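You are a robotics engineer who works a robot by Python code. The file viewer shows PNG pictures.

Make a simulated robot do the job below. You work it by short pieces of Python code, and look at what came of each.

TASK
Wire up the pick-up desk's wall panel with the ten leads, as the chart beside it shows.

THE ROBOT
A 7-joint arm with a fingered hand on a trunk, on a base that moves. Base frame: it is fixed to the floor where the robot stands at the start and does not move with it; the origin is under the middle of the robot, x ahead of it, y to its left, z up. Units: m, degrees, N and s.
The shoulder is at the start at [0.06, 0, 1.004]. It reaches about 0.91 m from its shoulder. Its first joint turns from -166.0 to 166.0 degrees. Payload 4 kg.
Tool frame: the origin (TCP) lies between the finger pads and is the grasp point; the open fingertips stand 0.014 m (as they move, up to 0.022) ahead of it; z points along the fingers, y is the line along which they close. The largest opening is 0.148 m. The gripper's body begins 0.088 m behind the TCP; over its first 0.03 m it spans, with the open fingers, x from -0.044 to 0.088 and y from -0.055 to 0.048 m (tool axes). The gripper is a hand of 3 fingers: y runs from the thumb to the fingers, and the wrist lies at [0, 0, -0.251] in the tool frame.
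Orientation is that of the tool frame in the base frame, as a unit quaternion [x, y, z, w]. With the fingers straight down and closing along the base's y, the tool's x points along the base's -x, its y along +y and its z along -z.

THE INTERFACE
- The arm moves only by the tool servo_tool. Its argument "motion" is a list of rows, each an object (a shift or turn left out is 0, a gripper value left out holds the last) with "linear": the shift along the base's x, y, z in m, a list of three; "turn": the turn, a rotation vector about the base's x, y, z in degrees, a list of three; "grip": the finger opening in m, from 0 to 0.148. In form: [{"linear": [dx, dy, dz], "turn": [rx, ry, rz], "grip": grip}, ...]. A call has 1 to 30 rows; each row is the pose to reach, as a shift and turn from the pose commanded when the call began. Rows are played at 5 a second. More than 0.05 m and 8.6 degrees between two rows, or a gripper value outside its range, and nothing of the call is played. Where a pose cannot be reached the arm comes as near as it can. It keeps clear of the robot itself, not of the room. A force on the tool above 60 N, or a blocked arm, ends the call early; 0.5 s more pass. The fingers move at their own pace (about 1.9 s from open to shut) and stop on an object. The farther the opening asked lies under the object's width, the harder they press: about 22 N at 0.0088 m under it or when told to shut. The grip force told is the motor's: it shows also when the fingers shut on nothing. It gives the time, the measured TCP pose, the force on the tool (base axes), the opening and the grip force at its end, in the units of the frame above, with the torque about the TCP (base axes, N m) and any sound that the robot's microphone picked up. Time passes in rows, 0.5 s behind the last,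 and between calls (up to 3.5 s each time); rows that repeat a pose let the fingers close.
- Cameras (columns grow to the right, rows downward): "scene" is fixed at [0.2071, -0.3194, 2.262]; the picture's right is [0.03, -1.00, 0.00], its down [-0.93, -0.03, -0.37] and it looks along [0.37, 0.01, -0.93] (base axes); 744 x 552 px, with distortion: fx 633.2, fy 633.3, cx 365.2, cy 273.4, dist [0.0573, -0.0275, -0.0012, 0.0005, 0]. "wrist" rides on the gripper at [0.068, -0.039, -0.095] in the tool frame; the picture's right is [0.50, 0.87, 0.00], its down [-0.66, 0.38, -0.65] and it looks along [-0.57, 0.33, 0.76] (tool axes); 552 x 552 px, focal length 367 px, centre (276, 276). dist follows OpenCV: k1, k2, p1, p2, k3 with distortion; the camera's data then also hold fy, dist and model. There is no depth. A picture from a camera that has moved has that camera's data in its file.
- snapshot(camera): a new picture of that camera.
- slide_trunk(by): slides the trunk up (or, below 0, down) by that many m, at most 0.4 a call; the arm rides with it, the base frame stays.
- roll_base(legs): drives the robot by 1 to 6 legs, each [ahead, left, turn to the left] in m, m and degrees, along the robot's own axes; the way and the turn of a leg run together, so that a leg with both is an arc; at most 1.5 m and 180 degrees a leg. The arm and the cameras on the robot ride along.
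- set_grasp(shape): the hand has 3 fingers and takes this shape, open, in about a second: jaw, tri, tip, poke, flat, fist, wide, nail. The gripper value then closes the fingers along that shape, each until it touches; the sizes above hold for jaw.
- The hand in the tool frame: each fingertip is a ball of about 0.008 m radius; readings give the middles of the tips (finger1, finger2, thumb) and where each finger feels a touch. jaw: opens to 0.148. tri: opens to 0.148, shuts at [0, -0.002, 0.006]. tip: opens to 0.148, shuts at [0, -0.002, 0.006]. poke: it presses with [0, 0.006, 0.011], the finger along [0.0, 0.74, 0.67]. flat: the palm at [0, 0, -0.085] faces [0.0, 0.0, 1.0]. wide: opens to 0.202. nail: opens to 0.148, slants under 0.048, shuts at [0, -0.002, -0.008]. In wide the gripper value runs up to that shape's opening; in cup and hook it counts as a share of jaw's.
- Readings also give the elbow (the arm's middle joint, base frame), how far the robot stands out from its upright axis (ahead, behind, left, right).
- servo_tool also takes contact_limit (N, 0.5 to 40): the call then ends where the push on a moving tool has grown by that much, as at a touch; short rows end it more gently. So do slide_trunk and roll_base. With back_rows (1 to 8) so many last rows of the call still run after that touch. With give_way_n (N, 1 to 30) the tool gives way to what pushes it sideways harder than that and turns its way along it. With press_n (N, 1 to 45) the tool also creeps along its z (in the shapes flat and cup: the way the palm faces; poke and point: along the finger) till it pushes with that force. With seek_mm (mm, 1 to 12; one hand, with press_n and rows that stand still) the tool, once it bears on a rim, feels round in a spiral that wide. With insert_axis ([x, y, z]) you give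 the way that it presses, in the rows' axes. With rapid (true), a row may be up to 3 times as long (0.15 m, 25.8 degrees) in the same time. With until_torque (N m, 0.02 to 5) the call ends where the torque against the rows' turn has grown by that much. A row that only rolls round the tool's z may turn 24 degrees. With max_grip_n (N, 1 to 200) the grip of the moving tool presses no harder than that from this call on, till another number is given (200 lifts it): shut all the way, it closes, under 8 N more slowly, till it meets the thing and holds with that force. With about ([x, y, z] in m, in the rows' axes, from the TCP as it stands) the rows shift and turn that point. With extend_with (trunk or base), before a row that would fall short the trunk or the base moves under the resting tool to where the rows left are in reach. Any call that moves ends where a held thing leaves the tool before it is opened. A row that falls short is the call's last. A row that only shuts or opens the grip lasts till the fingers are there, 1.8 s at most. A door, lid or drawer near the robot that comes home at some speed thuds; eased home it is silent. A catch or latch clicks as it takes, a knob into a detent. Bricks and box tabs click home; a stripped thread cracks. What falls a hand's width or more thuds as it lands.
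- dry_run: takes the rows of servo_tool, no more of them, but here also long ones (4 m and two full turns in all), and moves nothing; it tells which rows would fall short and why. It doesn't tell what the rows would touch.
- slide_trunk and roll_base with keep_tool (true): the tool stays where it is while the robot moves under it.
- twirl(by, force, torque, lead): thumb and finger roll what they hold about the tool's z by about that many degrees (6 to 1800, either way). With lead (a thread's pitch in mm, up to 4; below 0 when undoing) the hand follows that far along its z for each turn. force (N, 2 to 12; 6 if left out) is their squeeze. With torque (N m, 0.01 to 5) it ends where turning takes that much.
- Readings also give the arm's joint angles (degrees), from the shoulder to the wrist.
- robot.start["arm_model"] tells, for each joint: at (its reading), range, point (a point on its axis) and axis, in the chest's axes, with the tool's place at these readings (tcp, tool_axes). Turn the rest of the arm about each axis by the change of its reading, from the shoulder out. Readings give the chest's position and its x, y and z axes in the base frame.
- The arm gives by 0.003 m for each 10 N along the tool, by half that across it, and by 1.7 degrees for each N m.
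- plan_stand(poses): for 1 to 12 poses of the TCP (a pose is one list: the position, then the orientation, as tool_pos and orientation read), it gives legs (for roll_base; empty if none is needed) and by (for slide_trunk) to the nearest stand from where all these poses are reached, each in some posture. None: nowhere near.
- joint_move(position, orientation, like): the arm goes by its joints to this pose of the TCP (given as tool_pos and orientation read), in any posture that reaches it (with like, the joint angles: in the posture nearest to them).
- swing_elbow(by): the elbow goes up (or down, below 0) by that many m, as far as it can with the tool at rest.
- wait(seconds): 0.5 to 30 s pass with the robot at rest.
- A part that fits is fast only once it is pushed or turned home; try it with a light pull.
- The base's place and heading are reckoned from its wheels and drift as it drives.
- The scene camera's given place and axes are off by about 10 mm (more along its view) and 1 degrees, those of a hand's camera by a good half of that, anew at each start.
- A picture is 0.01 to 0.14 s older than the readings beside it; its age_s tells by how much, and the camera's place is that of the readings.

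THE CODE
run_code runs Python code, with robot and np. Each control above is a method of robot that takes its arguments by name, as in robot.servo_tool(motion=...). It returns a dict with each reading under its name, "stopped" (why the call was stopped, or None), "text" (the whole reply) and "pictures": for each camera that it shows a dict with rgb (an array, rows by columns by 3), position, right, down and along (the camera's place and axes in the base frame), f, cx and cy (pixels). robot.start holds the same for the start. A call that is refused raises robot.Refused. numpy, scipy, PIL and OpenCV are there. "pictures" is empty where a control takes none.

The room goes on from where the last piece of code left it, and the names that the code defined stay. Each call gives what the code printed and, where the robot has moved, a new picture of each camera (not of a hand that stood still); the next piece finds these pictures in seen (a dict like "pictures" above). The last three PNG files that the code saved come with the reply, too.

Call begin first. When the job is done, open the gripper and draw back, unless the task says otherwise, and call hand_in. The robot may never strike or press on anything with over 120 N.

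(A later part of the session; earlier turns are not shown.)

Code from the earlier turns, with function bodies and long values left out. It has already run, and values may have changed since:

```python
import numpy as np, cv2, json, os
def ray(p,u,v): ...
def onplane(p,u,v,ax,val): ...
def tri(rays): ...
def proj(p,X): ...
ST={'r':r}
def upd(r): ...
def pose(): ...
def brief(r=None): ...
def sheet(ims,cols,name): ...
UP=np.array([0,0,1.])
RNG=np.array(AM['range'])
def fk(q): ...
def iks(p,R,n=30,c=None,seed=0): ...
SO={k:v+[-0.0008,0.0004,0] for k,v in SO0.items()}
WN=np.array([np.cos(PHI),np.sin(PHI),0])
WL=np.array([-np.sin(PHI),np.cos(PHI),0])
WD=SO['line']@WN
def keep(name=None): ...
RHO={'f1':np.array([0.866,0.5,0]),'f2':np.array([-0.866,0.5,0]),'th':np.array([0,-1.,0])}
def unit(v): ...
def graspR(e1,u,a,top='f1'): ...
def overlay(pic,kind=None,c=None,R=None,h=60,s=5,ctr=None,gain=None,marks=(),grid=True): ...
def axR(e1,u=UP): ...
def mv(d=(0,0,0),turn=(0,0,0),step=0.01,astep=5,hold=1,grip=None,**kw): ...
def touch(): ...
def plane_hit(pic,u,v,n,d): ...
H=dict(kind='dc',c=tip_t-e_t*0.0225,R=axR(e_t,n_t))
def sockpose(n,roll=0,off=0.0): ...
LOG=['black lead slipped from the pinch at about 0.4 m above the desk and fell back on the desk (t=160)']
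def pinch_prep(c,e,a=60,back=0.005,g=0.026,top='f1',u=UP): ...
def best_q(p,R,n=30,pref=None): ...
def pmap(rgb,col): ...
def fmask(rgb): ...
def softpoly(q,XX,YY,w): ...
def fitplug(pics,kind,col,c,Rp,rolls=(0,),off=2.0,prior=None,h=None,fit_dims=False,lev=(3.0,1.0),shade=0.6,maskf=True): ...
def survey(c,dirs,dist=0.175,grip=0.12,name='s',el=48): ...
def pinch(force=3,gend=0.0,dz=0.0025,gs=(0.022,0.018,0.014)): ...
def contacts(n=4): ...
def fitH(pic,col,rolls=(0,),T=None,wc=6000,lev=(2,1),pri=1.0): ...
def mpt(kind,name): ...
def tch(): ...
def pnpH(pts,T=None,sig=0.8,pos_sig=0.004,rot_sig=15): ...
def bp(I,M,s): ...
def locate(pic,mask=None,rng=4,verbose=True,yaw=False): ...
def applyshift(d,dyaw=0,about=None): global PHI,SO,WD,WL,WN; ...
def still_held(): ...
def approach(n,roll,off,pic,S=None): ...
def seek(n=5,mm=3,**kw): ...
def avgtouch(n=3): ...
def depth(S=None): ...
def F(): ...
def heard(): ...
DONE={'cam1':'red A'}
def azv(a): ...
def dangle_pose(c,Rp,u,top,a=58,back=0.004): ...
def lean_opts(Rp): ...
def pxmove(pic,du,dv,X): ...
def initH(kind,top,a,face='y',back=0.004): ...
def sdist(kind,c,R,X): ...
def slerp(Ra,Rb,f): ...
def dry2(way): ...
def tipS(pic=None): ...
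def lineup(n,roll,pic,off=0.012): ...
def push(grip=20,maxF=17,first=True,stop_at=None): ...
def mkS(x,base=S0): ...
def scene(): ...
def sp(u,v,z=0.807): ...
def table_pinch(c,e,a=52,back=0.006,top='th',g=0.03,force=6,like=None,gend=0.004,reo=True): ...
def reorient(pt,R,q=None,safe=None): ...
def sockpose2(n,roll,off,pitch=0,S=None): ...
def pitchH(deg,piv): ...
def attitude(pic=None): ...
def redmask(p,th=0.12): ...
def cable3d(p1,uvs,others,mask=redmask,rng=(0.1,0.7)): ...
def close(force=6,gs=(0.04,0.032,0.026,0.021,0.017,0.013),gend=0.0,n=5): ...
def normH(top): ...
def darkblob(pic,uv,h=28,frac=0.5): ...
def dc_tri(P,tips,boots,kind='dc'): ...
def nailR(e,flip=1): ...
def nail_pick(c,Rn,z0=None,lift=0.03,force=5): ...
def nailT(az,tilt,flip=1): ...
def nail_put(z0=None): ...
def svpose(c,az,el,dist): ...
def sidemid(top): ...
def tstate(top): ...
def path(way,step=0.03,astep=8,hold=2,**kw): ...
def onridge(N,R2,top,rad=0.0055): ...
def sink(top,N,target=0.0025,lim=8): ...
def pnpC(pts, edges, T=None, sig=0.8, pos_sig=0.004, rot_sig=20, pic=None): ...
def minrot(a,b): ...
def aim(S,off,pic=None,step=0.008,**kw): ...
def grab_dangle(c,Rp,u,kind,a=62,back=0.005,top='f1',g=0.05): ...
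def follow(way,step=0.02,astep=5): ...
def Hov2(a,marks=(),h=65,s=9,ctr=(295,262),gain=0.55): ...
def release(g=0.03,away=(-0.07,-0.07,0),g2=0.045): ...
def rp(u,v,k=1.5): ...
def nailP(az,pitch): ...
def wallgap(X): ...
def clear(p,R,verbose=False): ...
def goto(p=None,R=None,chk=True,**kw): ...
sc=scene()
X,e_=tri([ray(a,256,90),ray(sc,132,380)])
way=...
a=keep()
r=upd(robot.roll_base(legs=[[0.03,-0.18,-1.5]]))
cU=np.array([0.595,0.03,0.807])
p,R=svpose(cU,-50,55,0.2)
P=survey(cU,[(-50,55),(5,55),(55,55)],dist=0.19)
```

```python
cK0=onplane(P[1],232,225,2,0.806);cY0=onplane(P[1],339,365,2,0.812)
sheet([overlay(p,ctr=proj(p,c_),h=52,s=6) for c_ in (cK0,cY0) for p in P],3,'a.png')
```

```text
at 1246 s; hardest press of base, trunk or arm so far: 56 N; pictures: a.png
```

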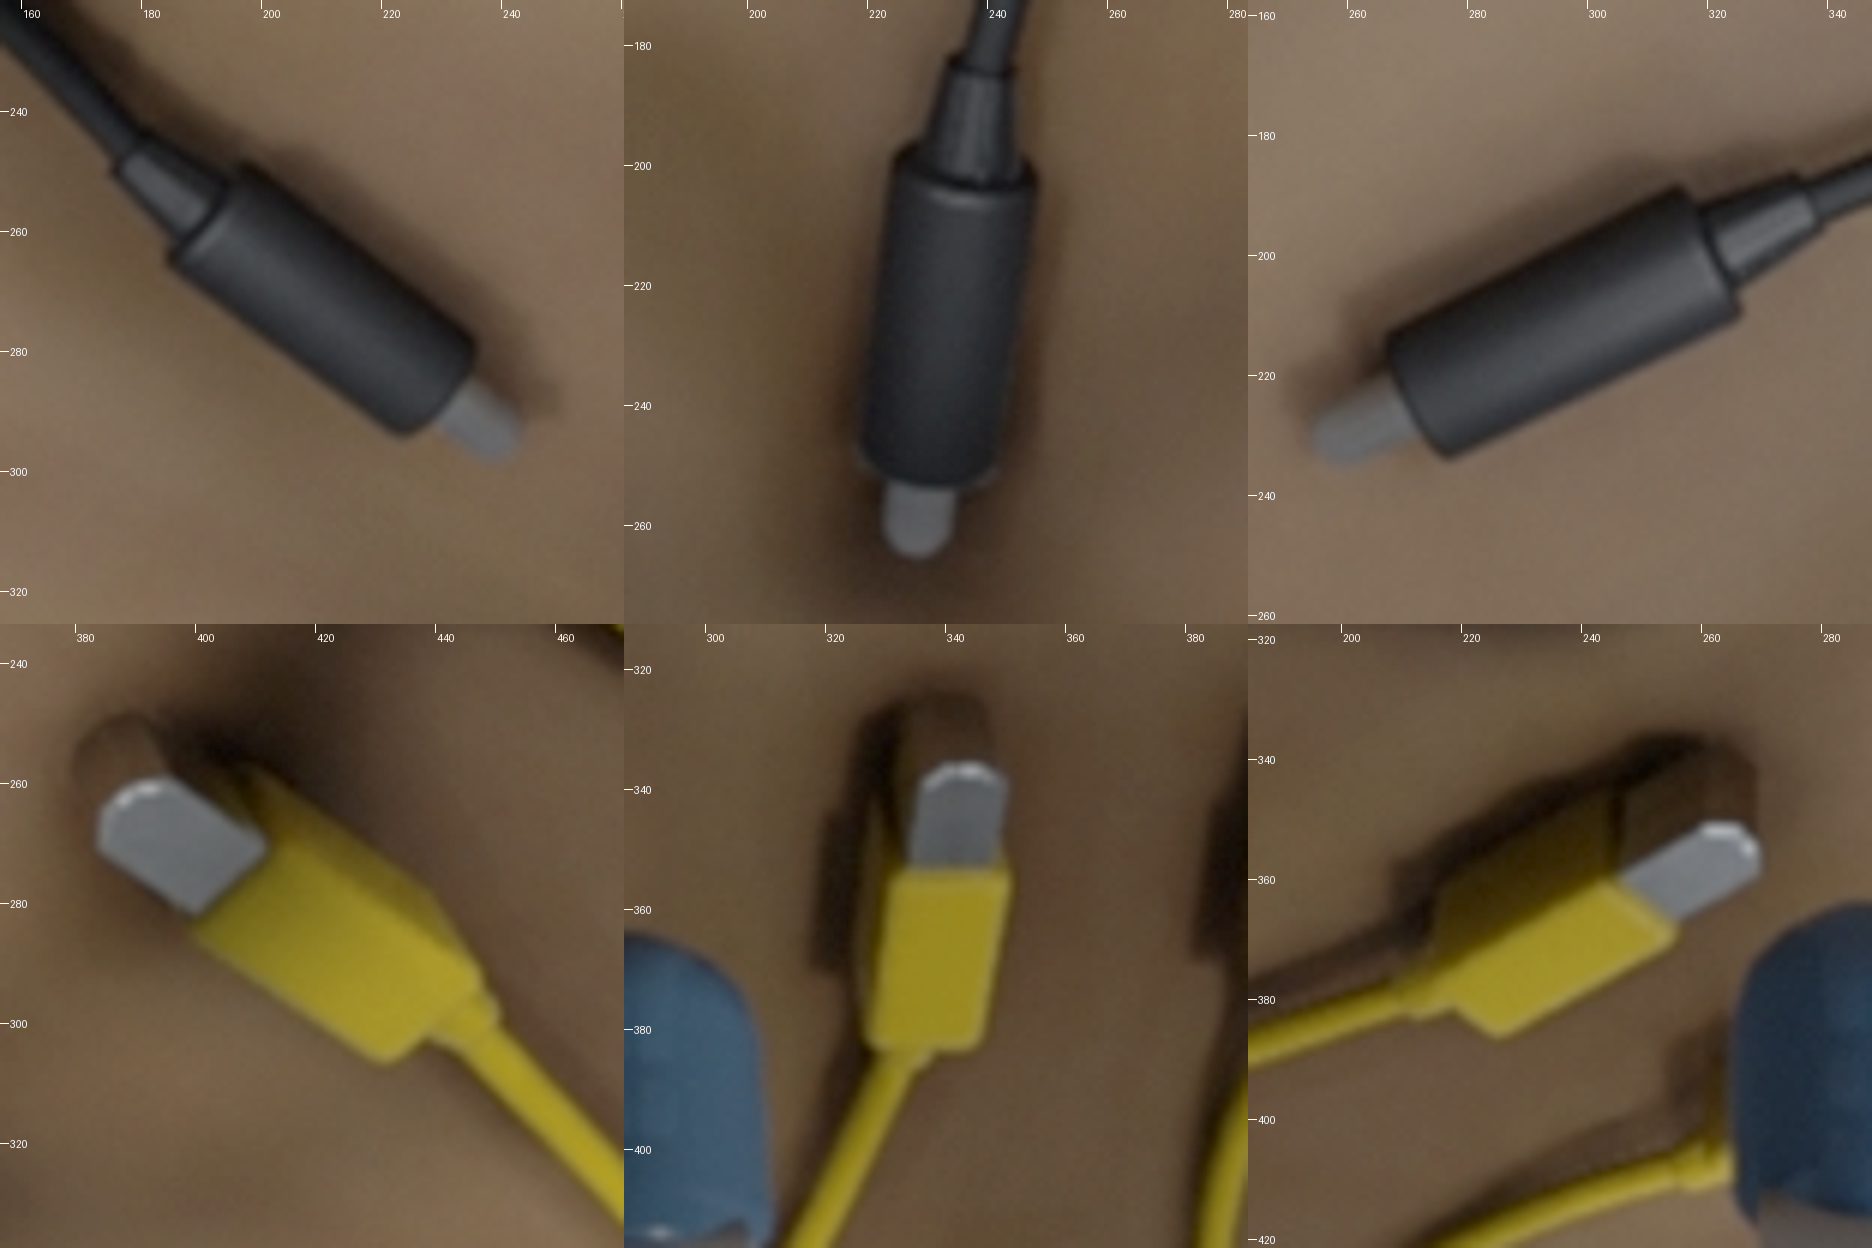

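```python
cK,eK=dc_tri(P,[(238,293),(228.3,259.5),(259.5,229.3)],[(178,247),(239.3,182.7),(337.5,190.7)])
A,e1=tri([ray(P[0],406,277),ray(P[1],340.5,353.5),ray(P[2],250,364.3)]);B,e2=tri([ray(P[0],439.5,299.5),ray(P[1],336.5,383.5),ray(P[2],221.5,383)]);print(A,B,e1,e2)
eB=unit((A-B)*[1,1,0]);N=A+eB*0.004;print(np.degrees(np.arctan2(-eB[1],-eB[0])))
R1=graspR(eK*[1,1,0],UP,50,'f1');R2=graspR(-eB,UP,62,'f1')
for R,c_ in ((R1,cK),(R2,N)):
    for l in iks(c_+[0,0,0.01],R,20)[:4]: print(round(l[0]),l[1].round(0))
```

```text
tip [0.5871 0.0056 0.8054] boot [0.5467 0.0099 0.8051] len 0.0406 err [0.0005 0.0003 0.0003] [0.0001 0.0003 0.0003] az -6.1
[0.6425 0.0725 0.8129] [0.6663 0.0745 0.8147] [0.00035342635727340894, 0.00042431976417262805, 0.0006169986767391098] [0.0007993934972223549, 0.0007804197012378589, 0.00048499775666243034]
4.961558331501492
13 [ 43.  58.  21. 134.  -7. -55.  35.]
13 [ 24.  54.   3. 134. -11. -57.  54.]
13 [ 24.  54.   3. 134. -11. -58.  55.]
13 [-12.  63. -32. 134. -16. -66.  91.]
23 [-14.  67. -28. 124. -13. -74.  86.]
23 [ 34.  64.  20. 124. -18. -62.  38.]
23 [ 41.  67.  27. 124. -17. -59.  30.]
23 [ 24.  62.  10. 124. -17. -65.  49.]
at 1246 s; hardest press of base, trunk or arm so far: 56 N; pictures: none, as the robot has not moved
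```

```python
p=cK+R1.apply([0,0,-0.01])+[0,0,0.06]
reorient(p,R1,[24,54,3,134,-11,-57,54],safe=[0.60,0.0,0.96])
goto(p+[0,0,0.03],R1,grip=0.028,max_grip_n=200)
pg,R=pinch_prep(cK.copy(),unit(eK*[1,1,0]),a=50,back=0.006,g=0.028,top='f1');a=keep()
print(dry2([(pg+[0,0,-0.005],R1),(pg+[0,0,0.02],R1),(N+[0,0,0.01],R2)]))
overlay(a,'dc',cK,axR(eK),h=90,s=4).save('a.png');brief()
```

```text
J [26.5, 27.2, 7.0, 135.4, -15.2, -32.2, 62.0] 
every row is in reach
stop None pos [0.5652, 0.0065, 0.8339] q [0.886, 0.19, 0.401, 0.134] F [0.1, -0.9, 1.3] gap 0.0275 gf 0.1 J [24.8, 50.8, 3.7, 135.9, -11.6, -55.9, 54.0]
at 1254 s; hardest press of base, trunk or arm so far: 56 N; pictures: scene, wrist, a.png
```

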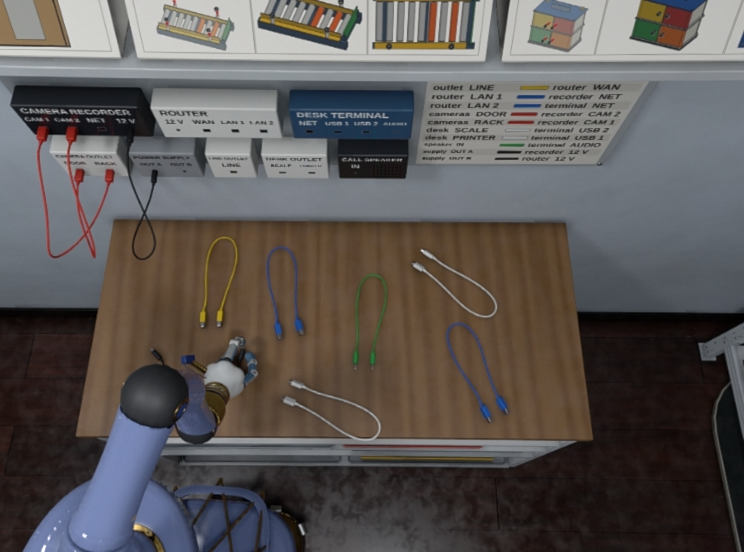

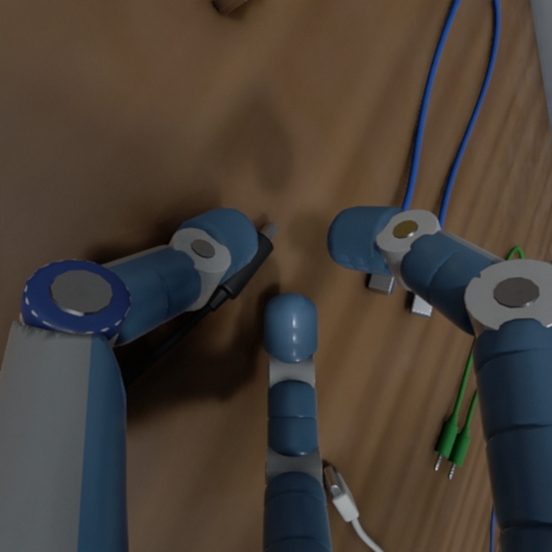

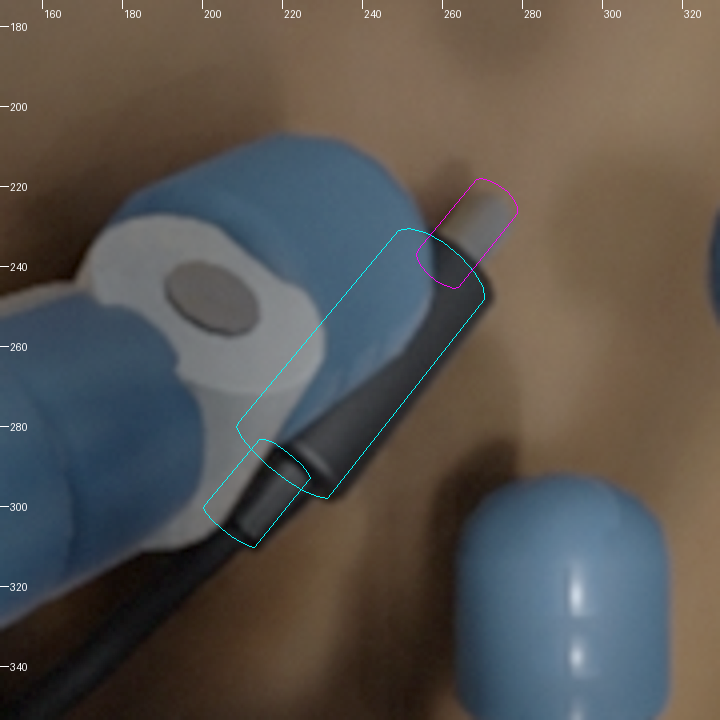

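```python
def fh(top,N,a=None):
    a=a or keep();return a['tp']+a['tR'].apply(sidemid(top))-N
def onridge(N,R2,top,rad=0.0055,low=-0.002):
    ims=[]
    m=sidemid(top);p0,R0=pose()
    hgt=np.array([0,0,rad+0.0035+0.005])
    pN=N+hgt-R2.apply(m);up=np.array([p0[0],p0[1],pN[2]+0.002])
    r=path([(up,R0),(pN,R2)],step=0.02);print(r['stopped'],tstate(top),r['time'])
    a=keep();ims.append(a)
    if not tstate(top)[0]: return ims
    d=hgt-fh(top,N,a);print('corr',d*1000)
    mv(d-[0,0,0.005],step=0.002,hold=1);ims.append(keep());touch()
    for k in range(7):
        hh=fh(top,N)[2]
        if hh<low or (k and F()[2]>2.3 and tstate(top)[1]) or F()[2]>6: break
        mv([0,0,-(0.004 if hh>0.006 else 0.002)],step=0.001,hold=2,grip=0.004,max_grip_n=1);a=keep();ims.append(a)
        print('h',(fh(top,N,a)*1000).round(1),F(),tstate(top),ST['r']['finger_gap'])
    return ims
def offridge():
    ims=[]
    upd(robot.servo_tool(motion=[{'grip':0.0,'linear':[0,0,0.0004*i]} for i in range(1,6)],max_grip_n=8));touch();ims.append(keep())
    mv([0,0,0.010],step=0.002,hold=2);touch();ims.append(keep());return ims
mv([0,-0.0007,0])
i1,i2=pinch(3,0.004,dz=0.003,gs=tuple(np.linspace(0.024,0.012,4)));print(ST['r']['time'])
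ims=onridge(N,R2,'f1');touch()
sheet([overlay(p,h=80,s=3,ctr=(280,260),marks=[N]) for p in [i2]+ims],4,'a.png')
```

```text
tips [[0.0192, 0.0104, 0.0063], [-0.0184, 0.0109, 0.0059], [0.0005, -0.0222, 0.0062]] touch [None, None, [-0.0054, -0.0225, 0.0146]] gap 0.0276 gf 0.0 F [1.1, -0.1, 0.6] None stop stopped in row 10: the force on the tool changed by as much as was asked; the commanded pose now lies on the row's line, as far along as the tool got
tips [[0.0111, 0.0063, 0.0041], [-0.012, 0.0065, 0.0037], [-0.0002, -0.014, 0.0049]] touch [None, [-0.0095, 0.0001, 0.0061], [-0.0045, -0.0088, 0.0068]] gap 0.0184 gf 2.4 F [0.3, 0.2, -0.6] [-0.03, 0.44, -0.02] stop None
1260.0
None (True, False) 1262.2
corr [-2.0569  0.1501  1.0881]
tips [[0.0111, 0.0063, 0.0041], [-0.0099, 0.0071, 0.0043], [0.0002, -0.0145, 0.0045]] touch [None, [-0.0089, 0.0007, 0.0057], [-0.0033, -0.0089, 0.0054]] gap 0.0174 gf 2.8 F [-0.7, 0.4, 3.5] None stop None
h [-0.9  0.   5.7] [ 0.2 -0.1  1. ] (True, False) 0.0148
h [-1.7 -0.2  2.5] [-0.1  0.2  0.2] (True, False) 0.0143
h [ 0.2 -0.   1.1] [ 0.  -0.4  1.2] (True, True) 0.0139
h [-0.3  0.2 -0.1] [-0.  -0.6  3. ] (False, True) 0.0138
tips [[0.0141, 0.008, 0.0066], [-0.0131, 0.0071, 0.0061], [-0.0001, -0.0146, 0.0054]] touch [[0.0082, 0.0043, 0.009], [-0.0068, 0.0023, 0.0089], None] gap 0.0138 gf 1.4 F [-0.8, -0.3, 4.0] [-0.01, -0.58, 3.04] stop None
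at 1267 s; hardest press of base, trunk or arm so far: 56 N; pictures: scene, wrist, a.png
```

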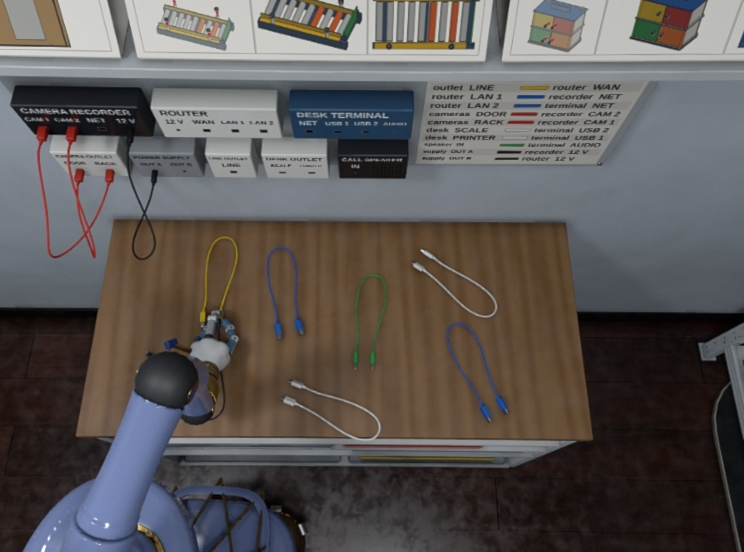

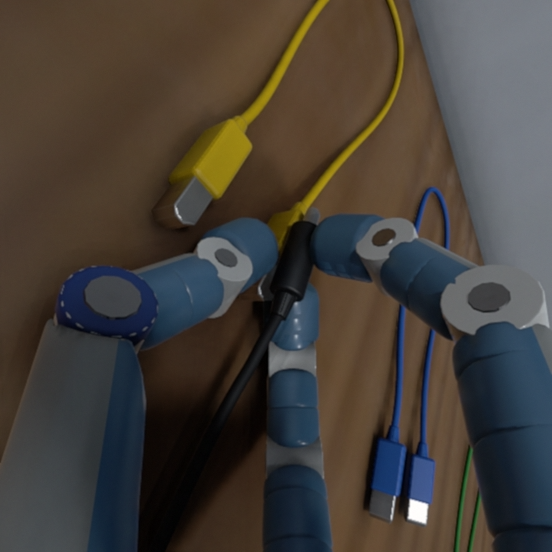

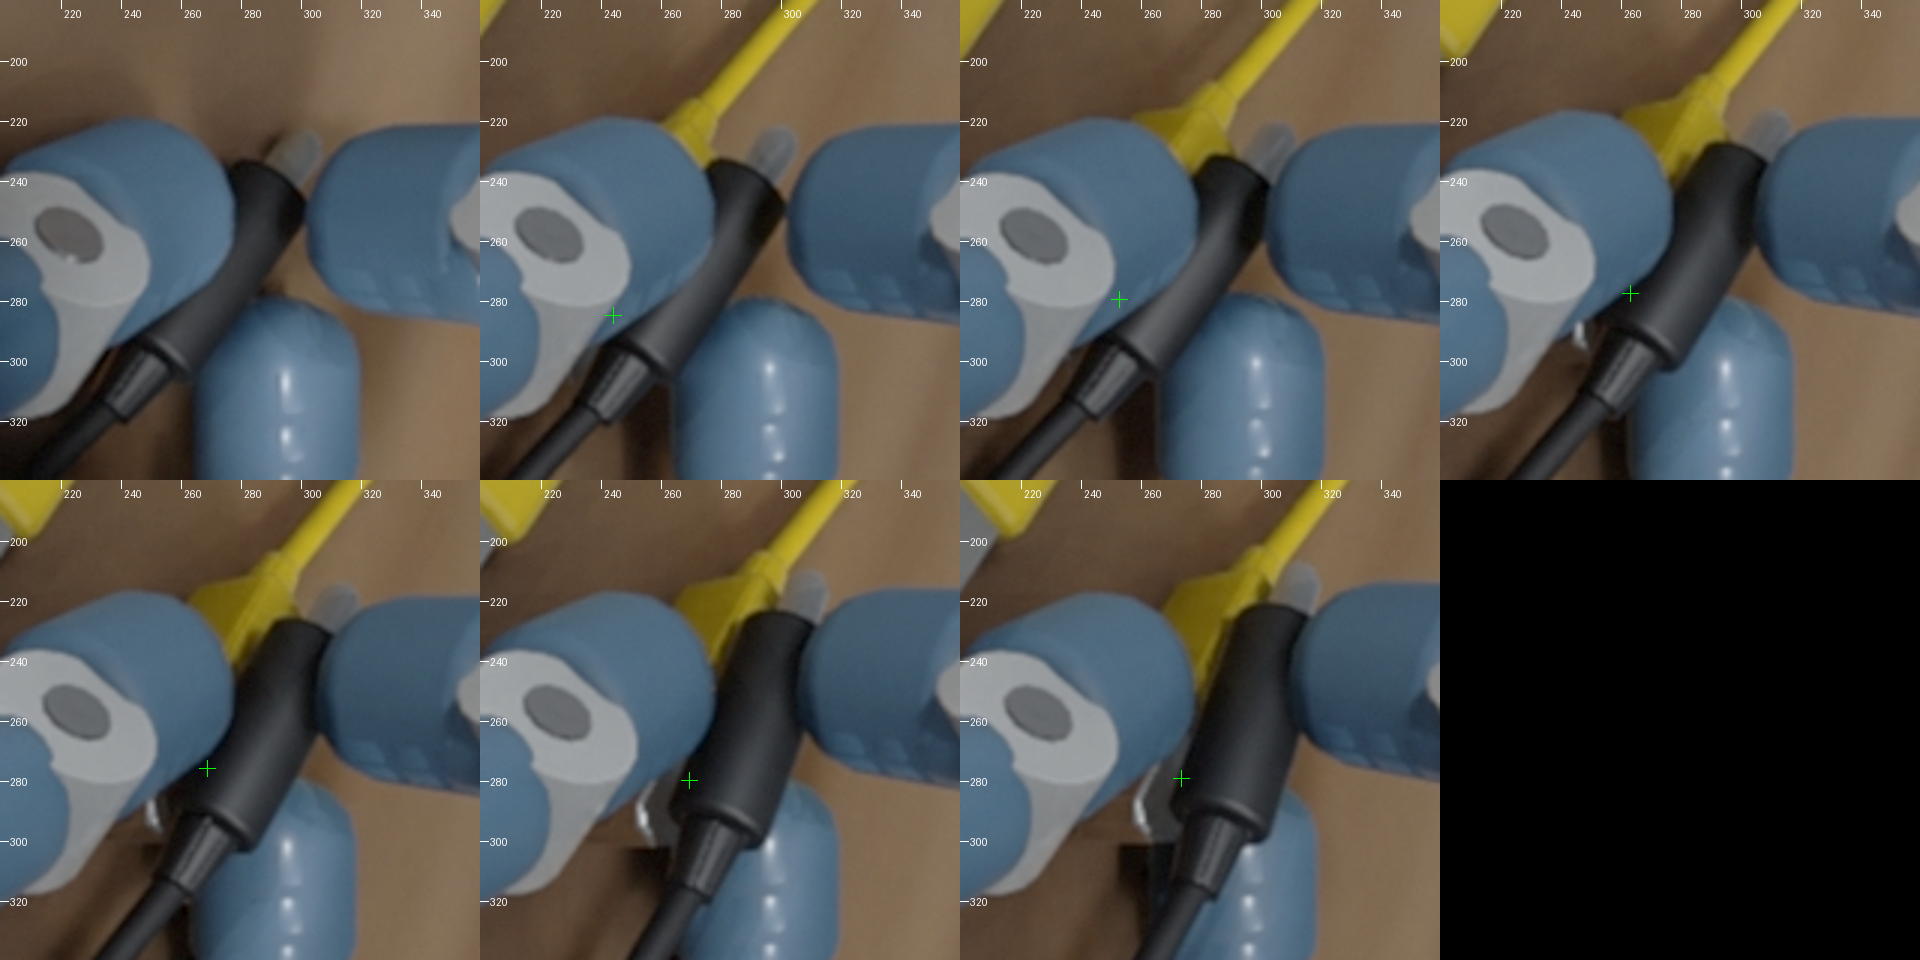

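```python
mv([0,0,0.002],step=0.001,hold=1,grip=0.004,max_grip_n=1);touch()
ims=offridge();T=avgtouch(2);a=keep()
initH('dc','f1',68,back=0.005);H['c']=H['c']+RHO['f1']*0.004
sheet([Hov2(p,h=80,s=3,ctr=(280,260)) for p in ims+[a]],3,'a.png')
```

```text
tips [[0.0129, 0.0078, 0.006], [-0.0131, 0.0071, 0.0061], [-0.0001, -0.0146, 0.0054]] touch [[0.0092, 0.0041, 0.009], [-0.0071, 0.002, 0.0079], None] gap 0.0134 gf 1.1 F [0.5, -0.3, 1.2] None stop None
tips [[0.0113, 0.0056, 0.0053], [-0.0103, 0.0054, 0.005], [0.0005, -0.0133, 0.0054]] touch [[0.0073, 0.0029, 0.0076], [-0.0058, 0.0017, 0.003], [-0.0001, -0.0072, 0.0047]] gap 0.0127 gf 6.1 F [-0.3, 0.2, -0.6] None stop None
tips [[0.0113, 0.0056, 0.0053], [-0.0103, 0.0054, 0.005], [0.0005, -0.0133, 0.0054]] touch [[0.0077, 0.0026, 0.0079], [-0.0054, 0.0015, 0.0027], [0.0005, -0.0061, 0.0048]] gap 0.012 gf 5.9 F [0.4, 0.6, 0.0] [0.05, -0.21, -0.49] stop None
at 1275 s; hardest press of base, trunk or arm so far: 56 N; pictures: scene, wrist, a.png
```

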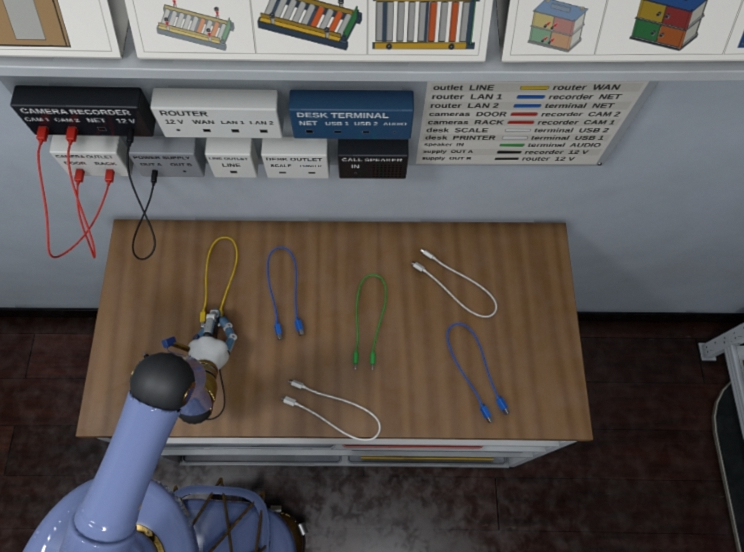

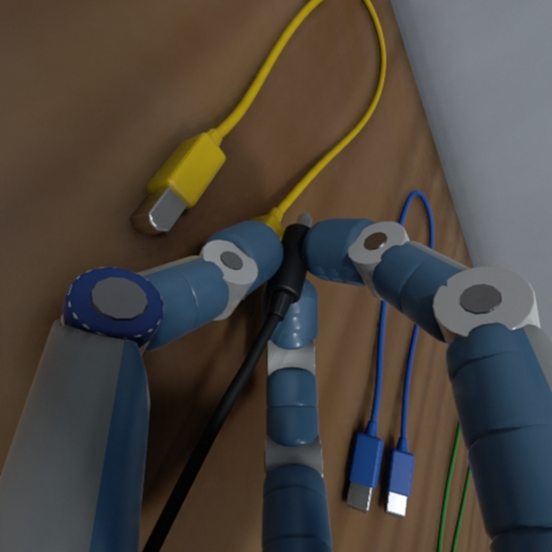

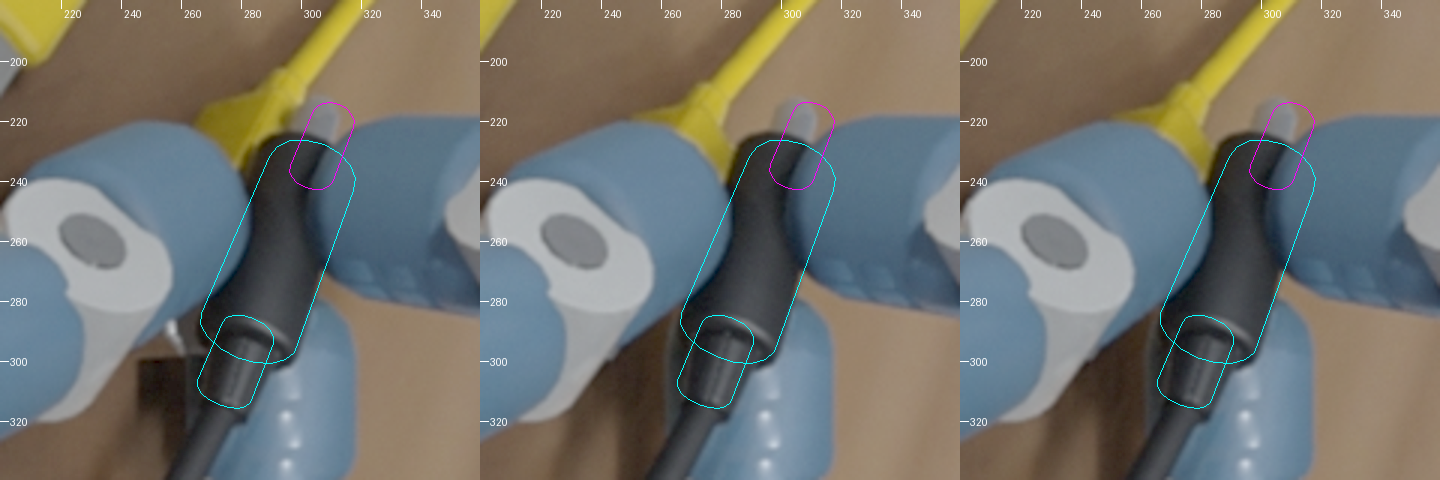

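```python
p0,R0=pose();pS,RS=sockpose('ro12',140,0.04)
way=[(np.array([0.62,0.06,0.97]),R0),(np.array([0.62,0.05,1.17]),slerp(R0,RS,0.5)),(np.array([0.64,0.03,1.33]),RS),(pS+[-0.03,-0.01,0.03],RS),(pS,RS),(pS+WN*0.045,RS)]
print(dry2(way));follow(way[:5],step=0.025,astep=6)
T=avgtouch(2);a=keep();L=locate(a,rng=16,yaw=True);brief()
Hov2(a,[SO['ro12']+L[0]]).save('a.png')
```

```text
every row is in reach
[[7.5, 2.4, 7.0], [-6.1, 2.9, 3.2], [0.0, -7.2, 5.1]] 5.4 0.0119 [ 0.4 -0.6 -0.9]
[[6.7, 1.9, 7.0], [-6.6, 1.8, 4.1], [0.1, -7.2, 5.2]] 5.4 0.0121 [-0.1  0.2 -0.2]
[[6.0, 2.1, 7.2], [-5.9, 2.3, 4.3], [0.0, -6.9, 5.1]] 5.8 0.0127 [ 0.2 -0.2  0.3]
[[5.8, 2.0, 6.2], [-6.1, 2.3, 4.0], [-0.5, -7.1, 4.7]] 5.0 0.0122 [-0.5  0.4 -0.2]
[[6.2, 2.4, 6.6], [-6.0, 1.6, 3.8], [0.1, -7.3, 5.8]] 5.7 0.0115 [0.  0.2 0. ]
locate n,t,z [ 9.63 10.83  0.98  1.54] ncc 0.8 px 23092
stop None pos [0.777, 0.0677, 1.2838] q [0.787, -0.011, 0.576, -0.22] F [0.2, -0.5, 0.3] gap 0.0115 gf 5.5 J [69.8, 48.2, 84.2, 93.4, -49.2, 7.3, 112.6]
at 1286 s; hardest press of base, trunk or arm so far: 56 N; pictures: scene, wrist, a.png
```

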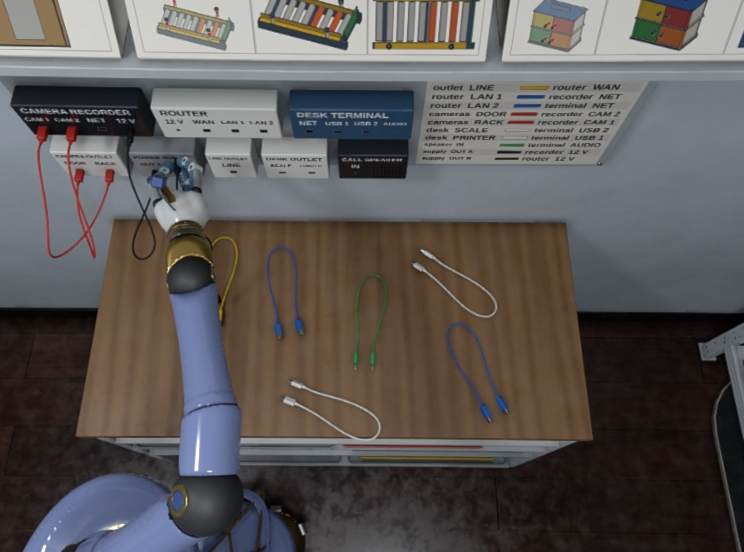

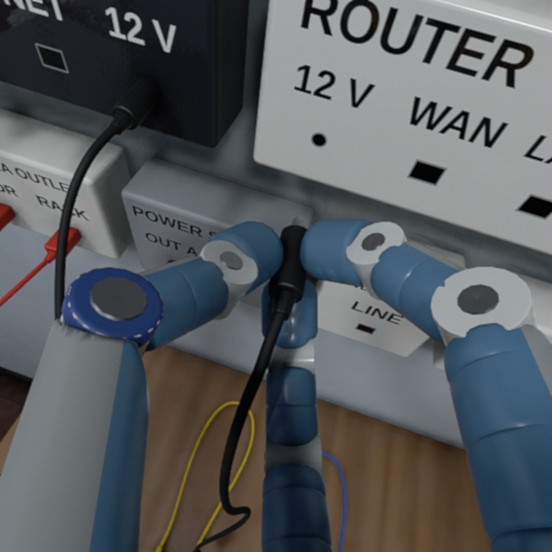

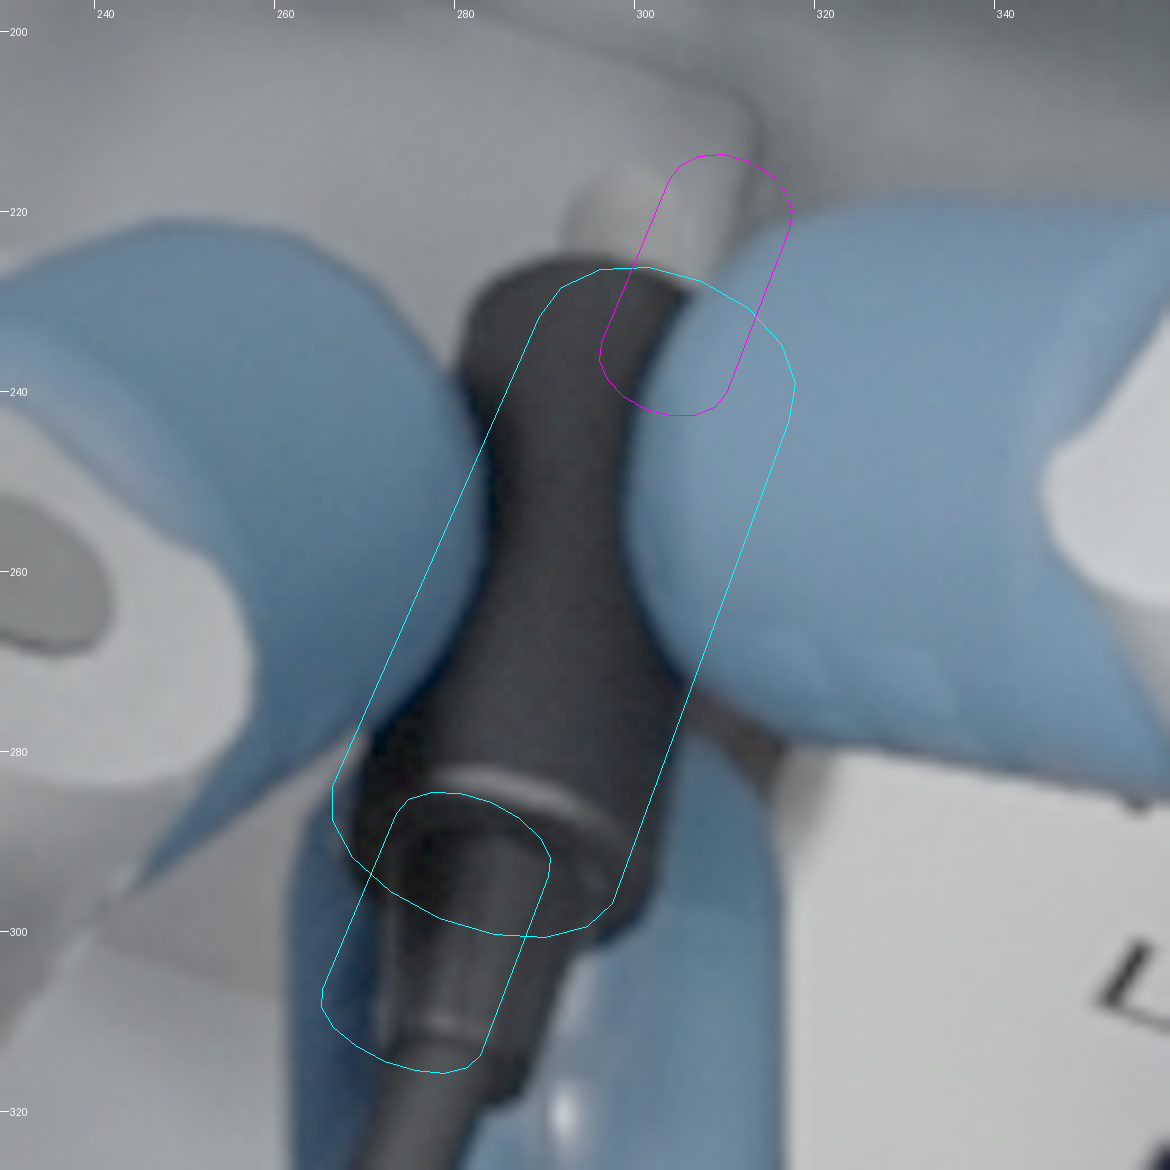

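```python
def relocate(a,rng=12,n=2):
    for i in range(n):
        L=locate(a,rng=rng if i==0 else 4,yaw=True)
        if L is None or L[1]<0.7: print('weak');return
        applyshift(L[0],np.radians(L[2][3]),plane_hit(a,276,200,WN,WD))
relocate(a,16)
pnpC({'boot':(280.3,315),'tipc':(300,223.5)},[('b',(280.3,238)),('b',(270,280)),('b',(305,277)),('b',(302.7,292)),('F',(284,228.5)),('F',(293,225)),('F',(304,228)),('R',(280,281.7)),('R',(290,284)),('R',(298,288.5)),('R',(299,300)),('R',(269,294))],T)
S=darkblob(a,proj(a,SO['ro12']),h=14);print((S-SO['ro12'])*1000)
aim(S,0.010,a);b=keep();L=locate(b);S1=SO['ro12']+L[0];S=darkblob(b,proj(b,S1),h=14);print((S-S1)*1000);ST['S']=S;attitude(b)
Hov2(b,[S],h=65,s=8,ctr=(295,255)).save('a.png')
```

```text
locate n,t,z [ 9.63 10.83  0.98  1.54] ncc 0.8 px 23092
locate n,t,z [ 1.12 -0.03  0.02  0.  ] ncc 0.8 px 23490
dx [ 0.6 -1.4 -1.9  4.9 -6.3] sd [0.3 0.2 0.5 0.8 0.7] res [-0.3 -1.  -0.5 -1.7  0.2  0.1  0.1  0.6  1.3  1.5  0.6  1.1  0.2  0.2  1.2  1.1 -0.3  1.1  0.3]
c [ 0.0014 -0.001   0.0078] e [0.2764 0.0611 0.9591] angle 16.4 tip [0.0076 0.0004 0.0294] contacts [array([ 0.7,  5.8, -0.2]), array([-5.2, -3.6,  5.6]), array([-3.6, -3.8, -4.9])]
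blob px 132 size 5.7 5.4
[ 0.0003 -0.0041 -0.3147]
move [43.9 12.  -3. ] [ 0.  -0.2 -6.2]
locate n,t,z [-0.14  0.91  0.11] ncc 0.9 px 15317
blob px 155 size 5.6 5.3
[ 0.1404 -0.0418 -0.4801]
nose yaw(left+) 0.1 pitch(up+) -0.2 roll 139.9 tip [-10.2   0.6  -0.8]
at 1291 s; hardest press of base, trunk or arm so far: 56 N; pictures: scene, wrist, a.png
```

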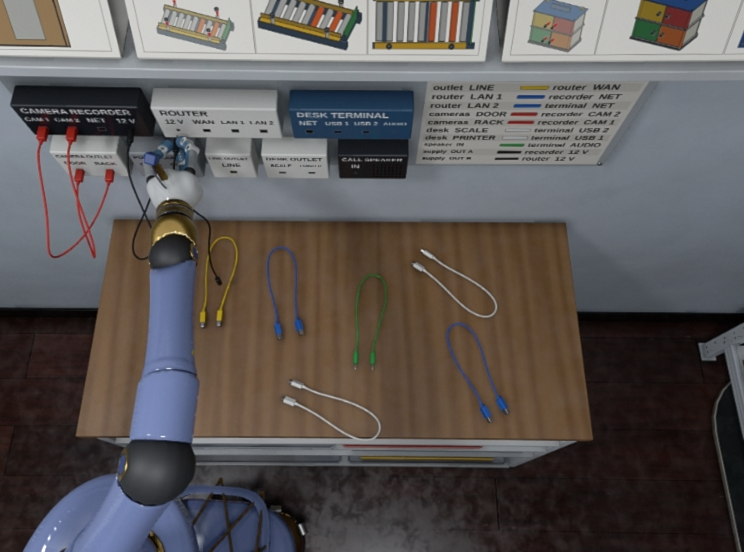

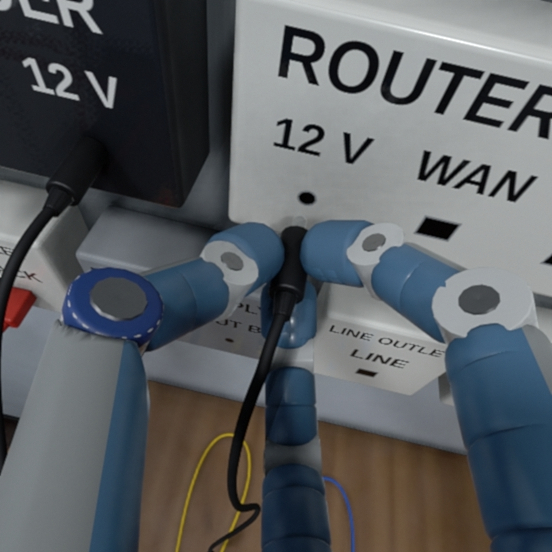

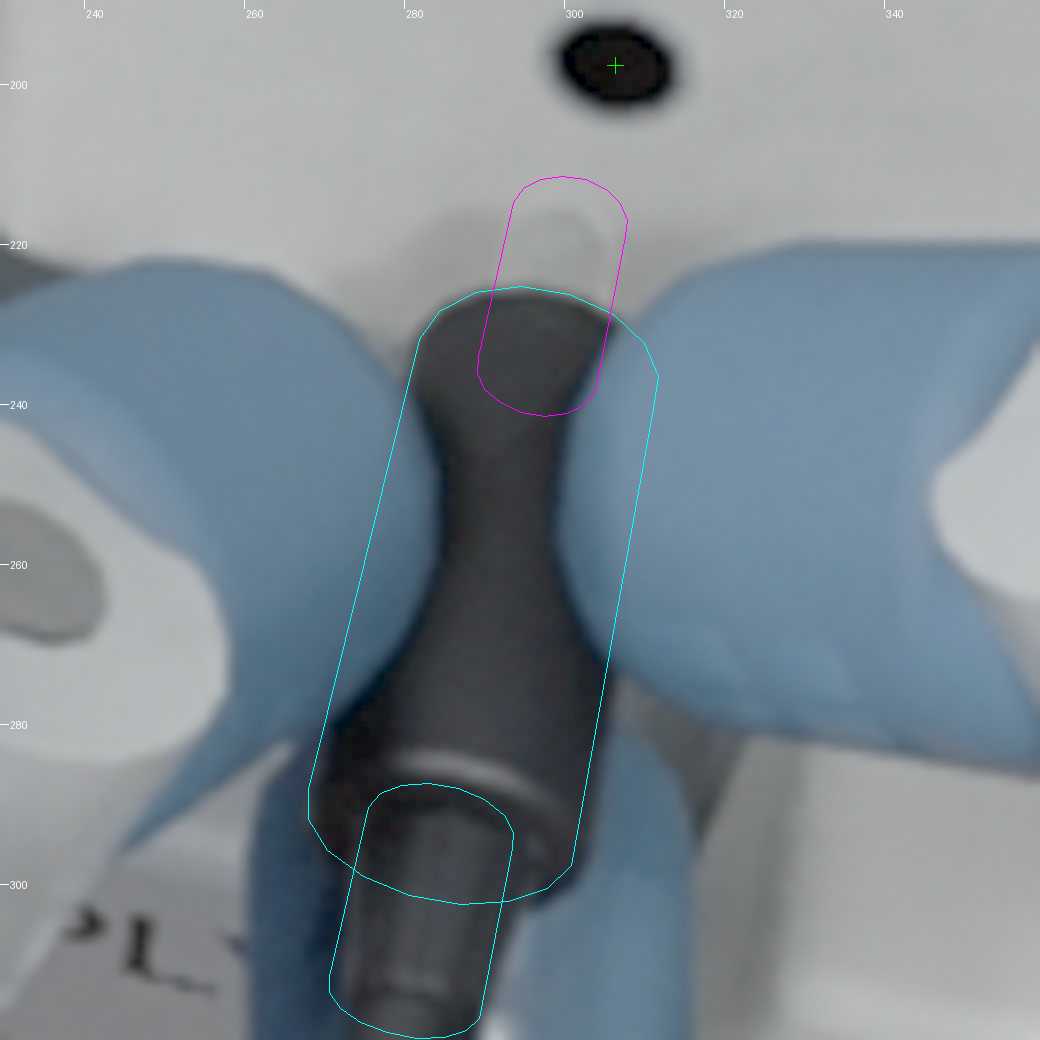

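```python
d=tipS(b);mv((-WL*(d[1]+0.3)-UP*d[2]+WN*(-d[0]-4))/1000,hold=1)
ok,ims=push(maxF=16);touch()
if ok:
    DONE['ro12']='black 2';j,k=release(g=0.028,away=(-0.08,-0.04,0.01),g2=0.06);ims=ims+[j]
sheet([overlay(i,'dc',S-WN*0.0125,axR(WN),h=60,s=4,gain=0.6) for i in ims],3,'a.png')
```

```text
touch [ 2.3 -1.9 -0.1] [-1.8  0.6 -0.3] stopped in row 10: the force on the tool
0 [ 4.2 -1.6  0.4] [-3.3 -0.8  0.6] 20.0 [] 
1 [ 5.1 -1.8  0.9] [-5.2 -0.3  0.4] 20.4 [] 
2 [ 6.7 -2.   1.8] [-8.   0.3  0.4] 19.9 [] 
3 [ 6.3 -2.   1.4] [-10.4   0.7  -0.4] 20.4 [] 
4 [ 7.  -1.8  1.3] [-14.1   1.   -0.4] 20.2 [] 
5 [ 7.6 -1.2  0.6] [-16.6   0.6  -1.1] 19.9 [] 
tips [[0.0099, 0.0061, 0.0043], [-0.0104, 0.0048, 0.0033], [-0.0004, -0.0109, 0.0046]] touch [[0.0054, 0.0034, 0.0056], [-0.0058, 0.0016, 0.0027], [-0.0002, -0.0057, 0.0041]] gap 0.0135 gf 19.9 F [-16.4, -0.7, -0.6] [-16.55, -0.75, -1.13] stop None
at 1305 s; hardest press of base, trunk or arm so far: 56 N; pictures: scene, wrist, a.png
```

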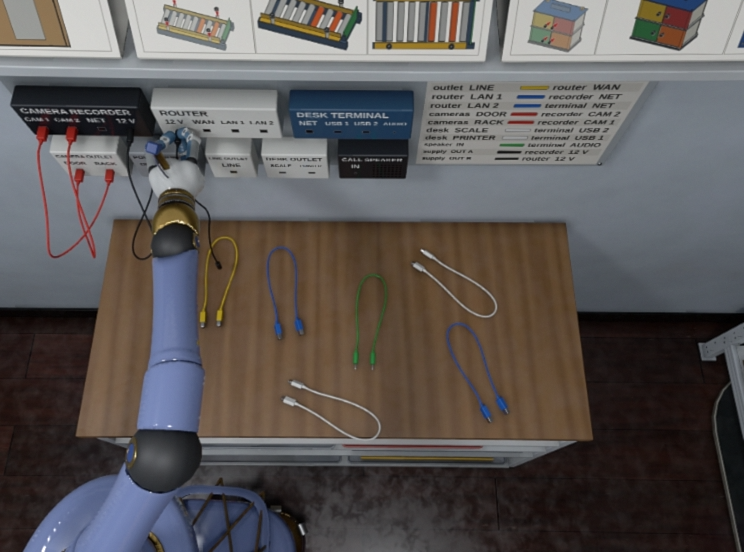

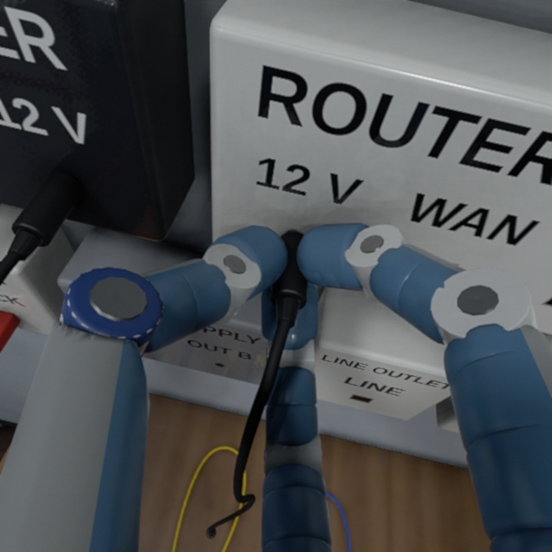

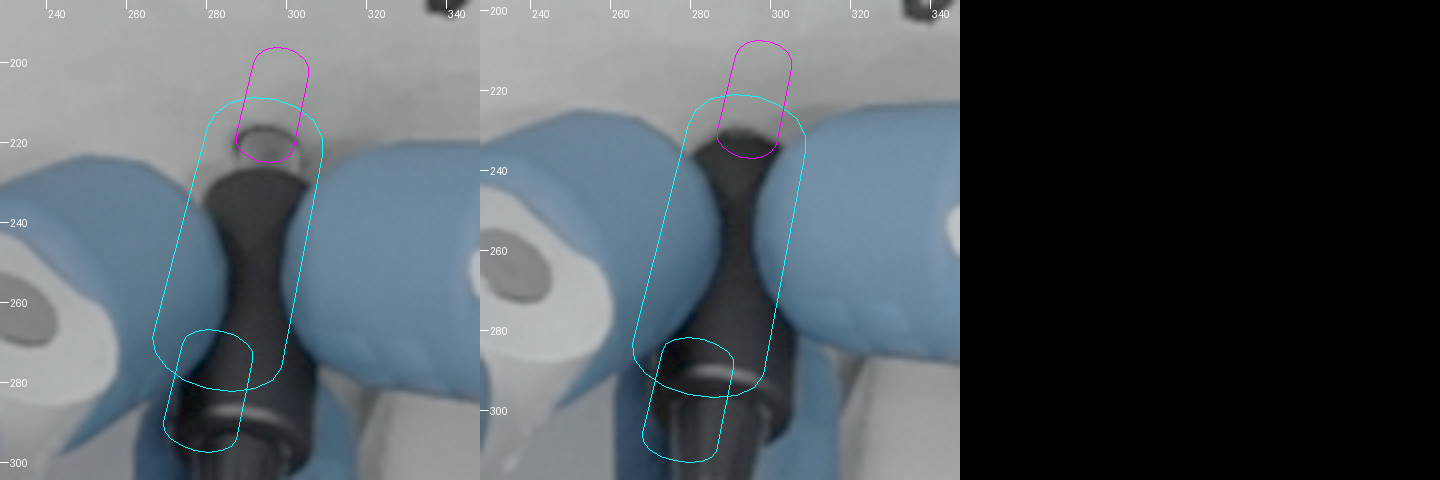

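```python
mv(WL*0.0015,step=0.001,hold=2);print(tipS().round(1),F(),heard());ok=bool(heard());ims=[keep()]
if not ok: ok,ims=push(first=False,maxF=22)
touch()
if ok:
    DONE['ro12']='black 2';j,k=release(g=0.028,away=(-0.08,-0.04,0.01),g2=0.06);ims=ims+[j]
sheet([overlay(i,'dc',S-WN*0.0125,axR(WN),h=60,s=4,gain=0.6) for i in ims],3,'a.png')
```

```text
[11.1 -1.4  0.6] [-11.2  -0.4  -0.7] ['heard: snap']
tips [[0.0099, 0.0061, 0.0043], [-0.0092, 0.0049, 0.0041], [-0.0004, -0.0109, 0.0046]] touch [[0.0052, 0.0032, 0.0052], [-0.0051, 0.0021, 0.003], [-0.0003, -0.0064, 0.0042]] gap 0.0135 gf 20.1 F [-10.5, -0.8, -0.2] [-11.09, -1.27, -0.72] stop None
>> heard: snap
open [ 0.4 -0.3 -0.1] None
withdrawn None []
at 1315 s; hardest press of base, trunk or arm so far: 56 N; pictures: scene, wrist, a.png
```

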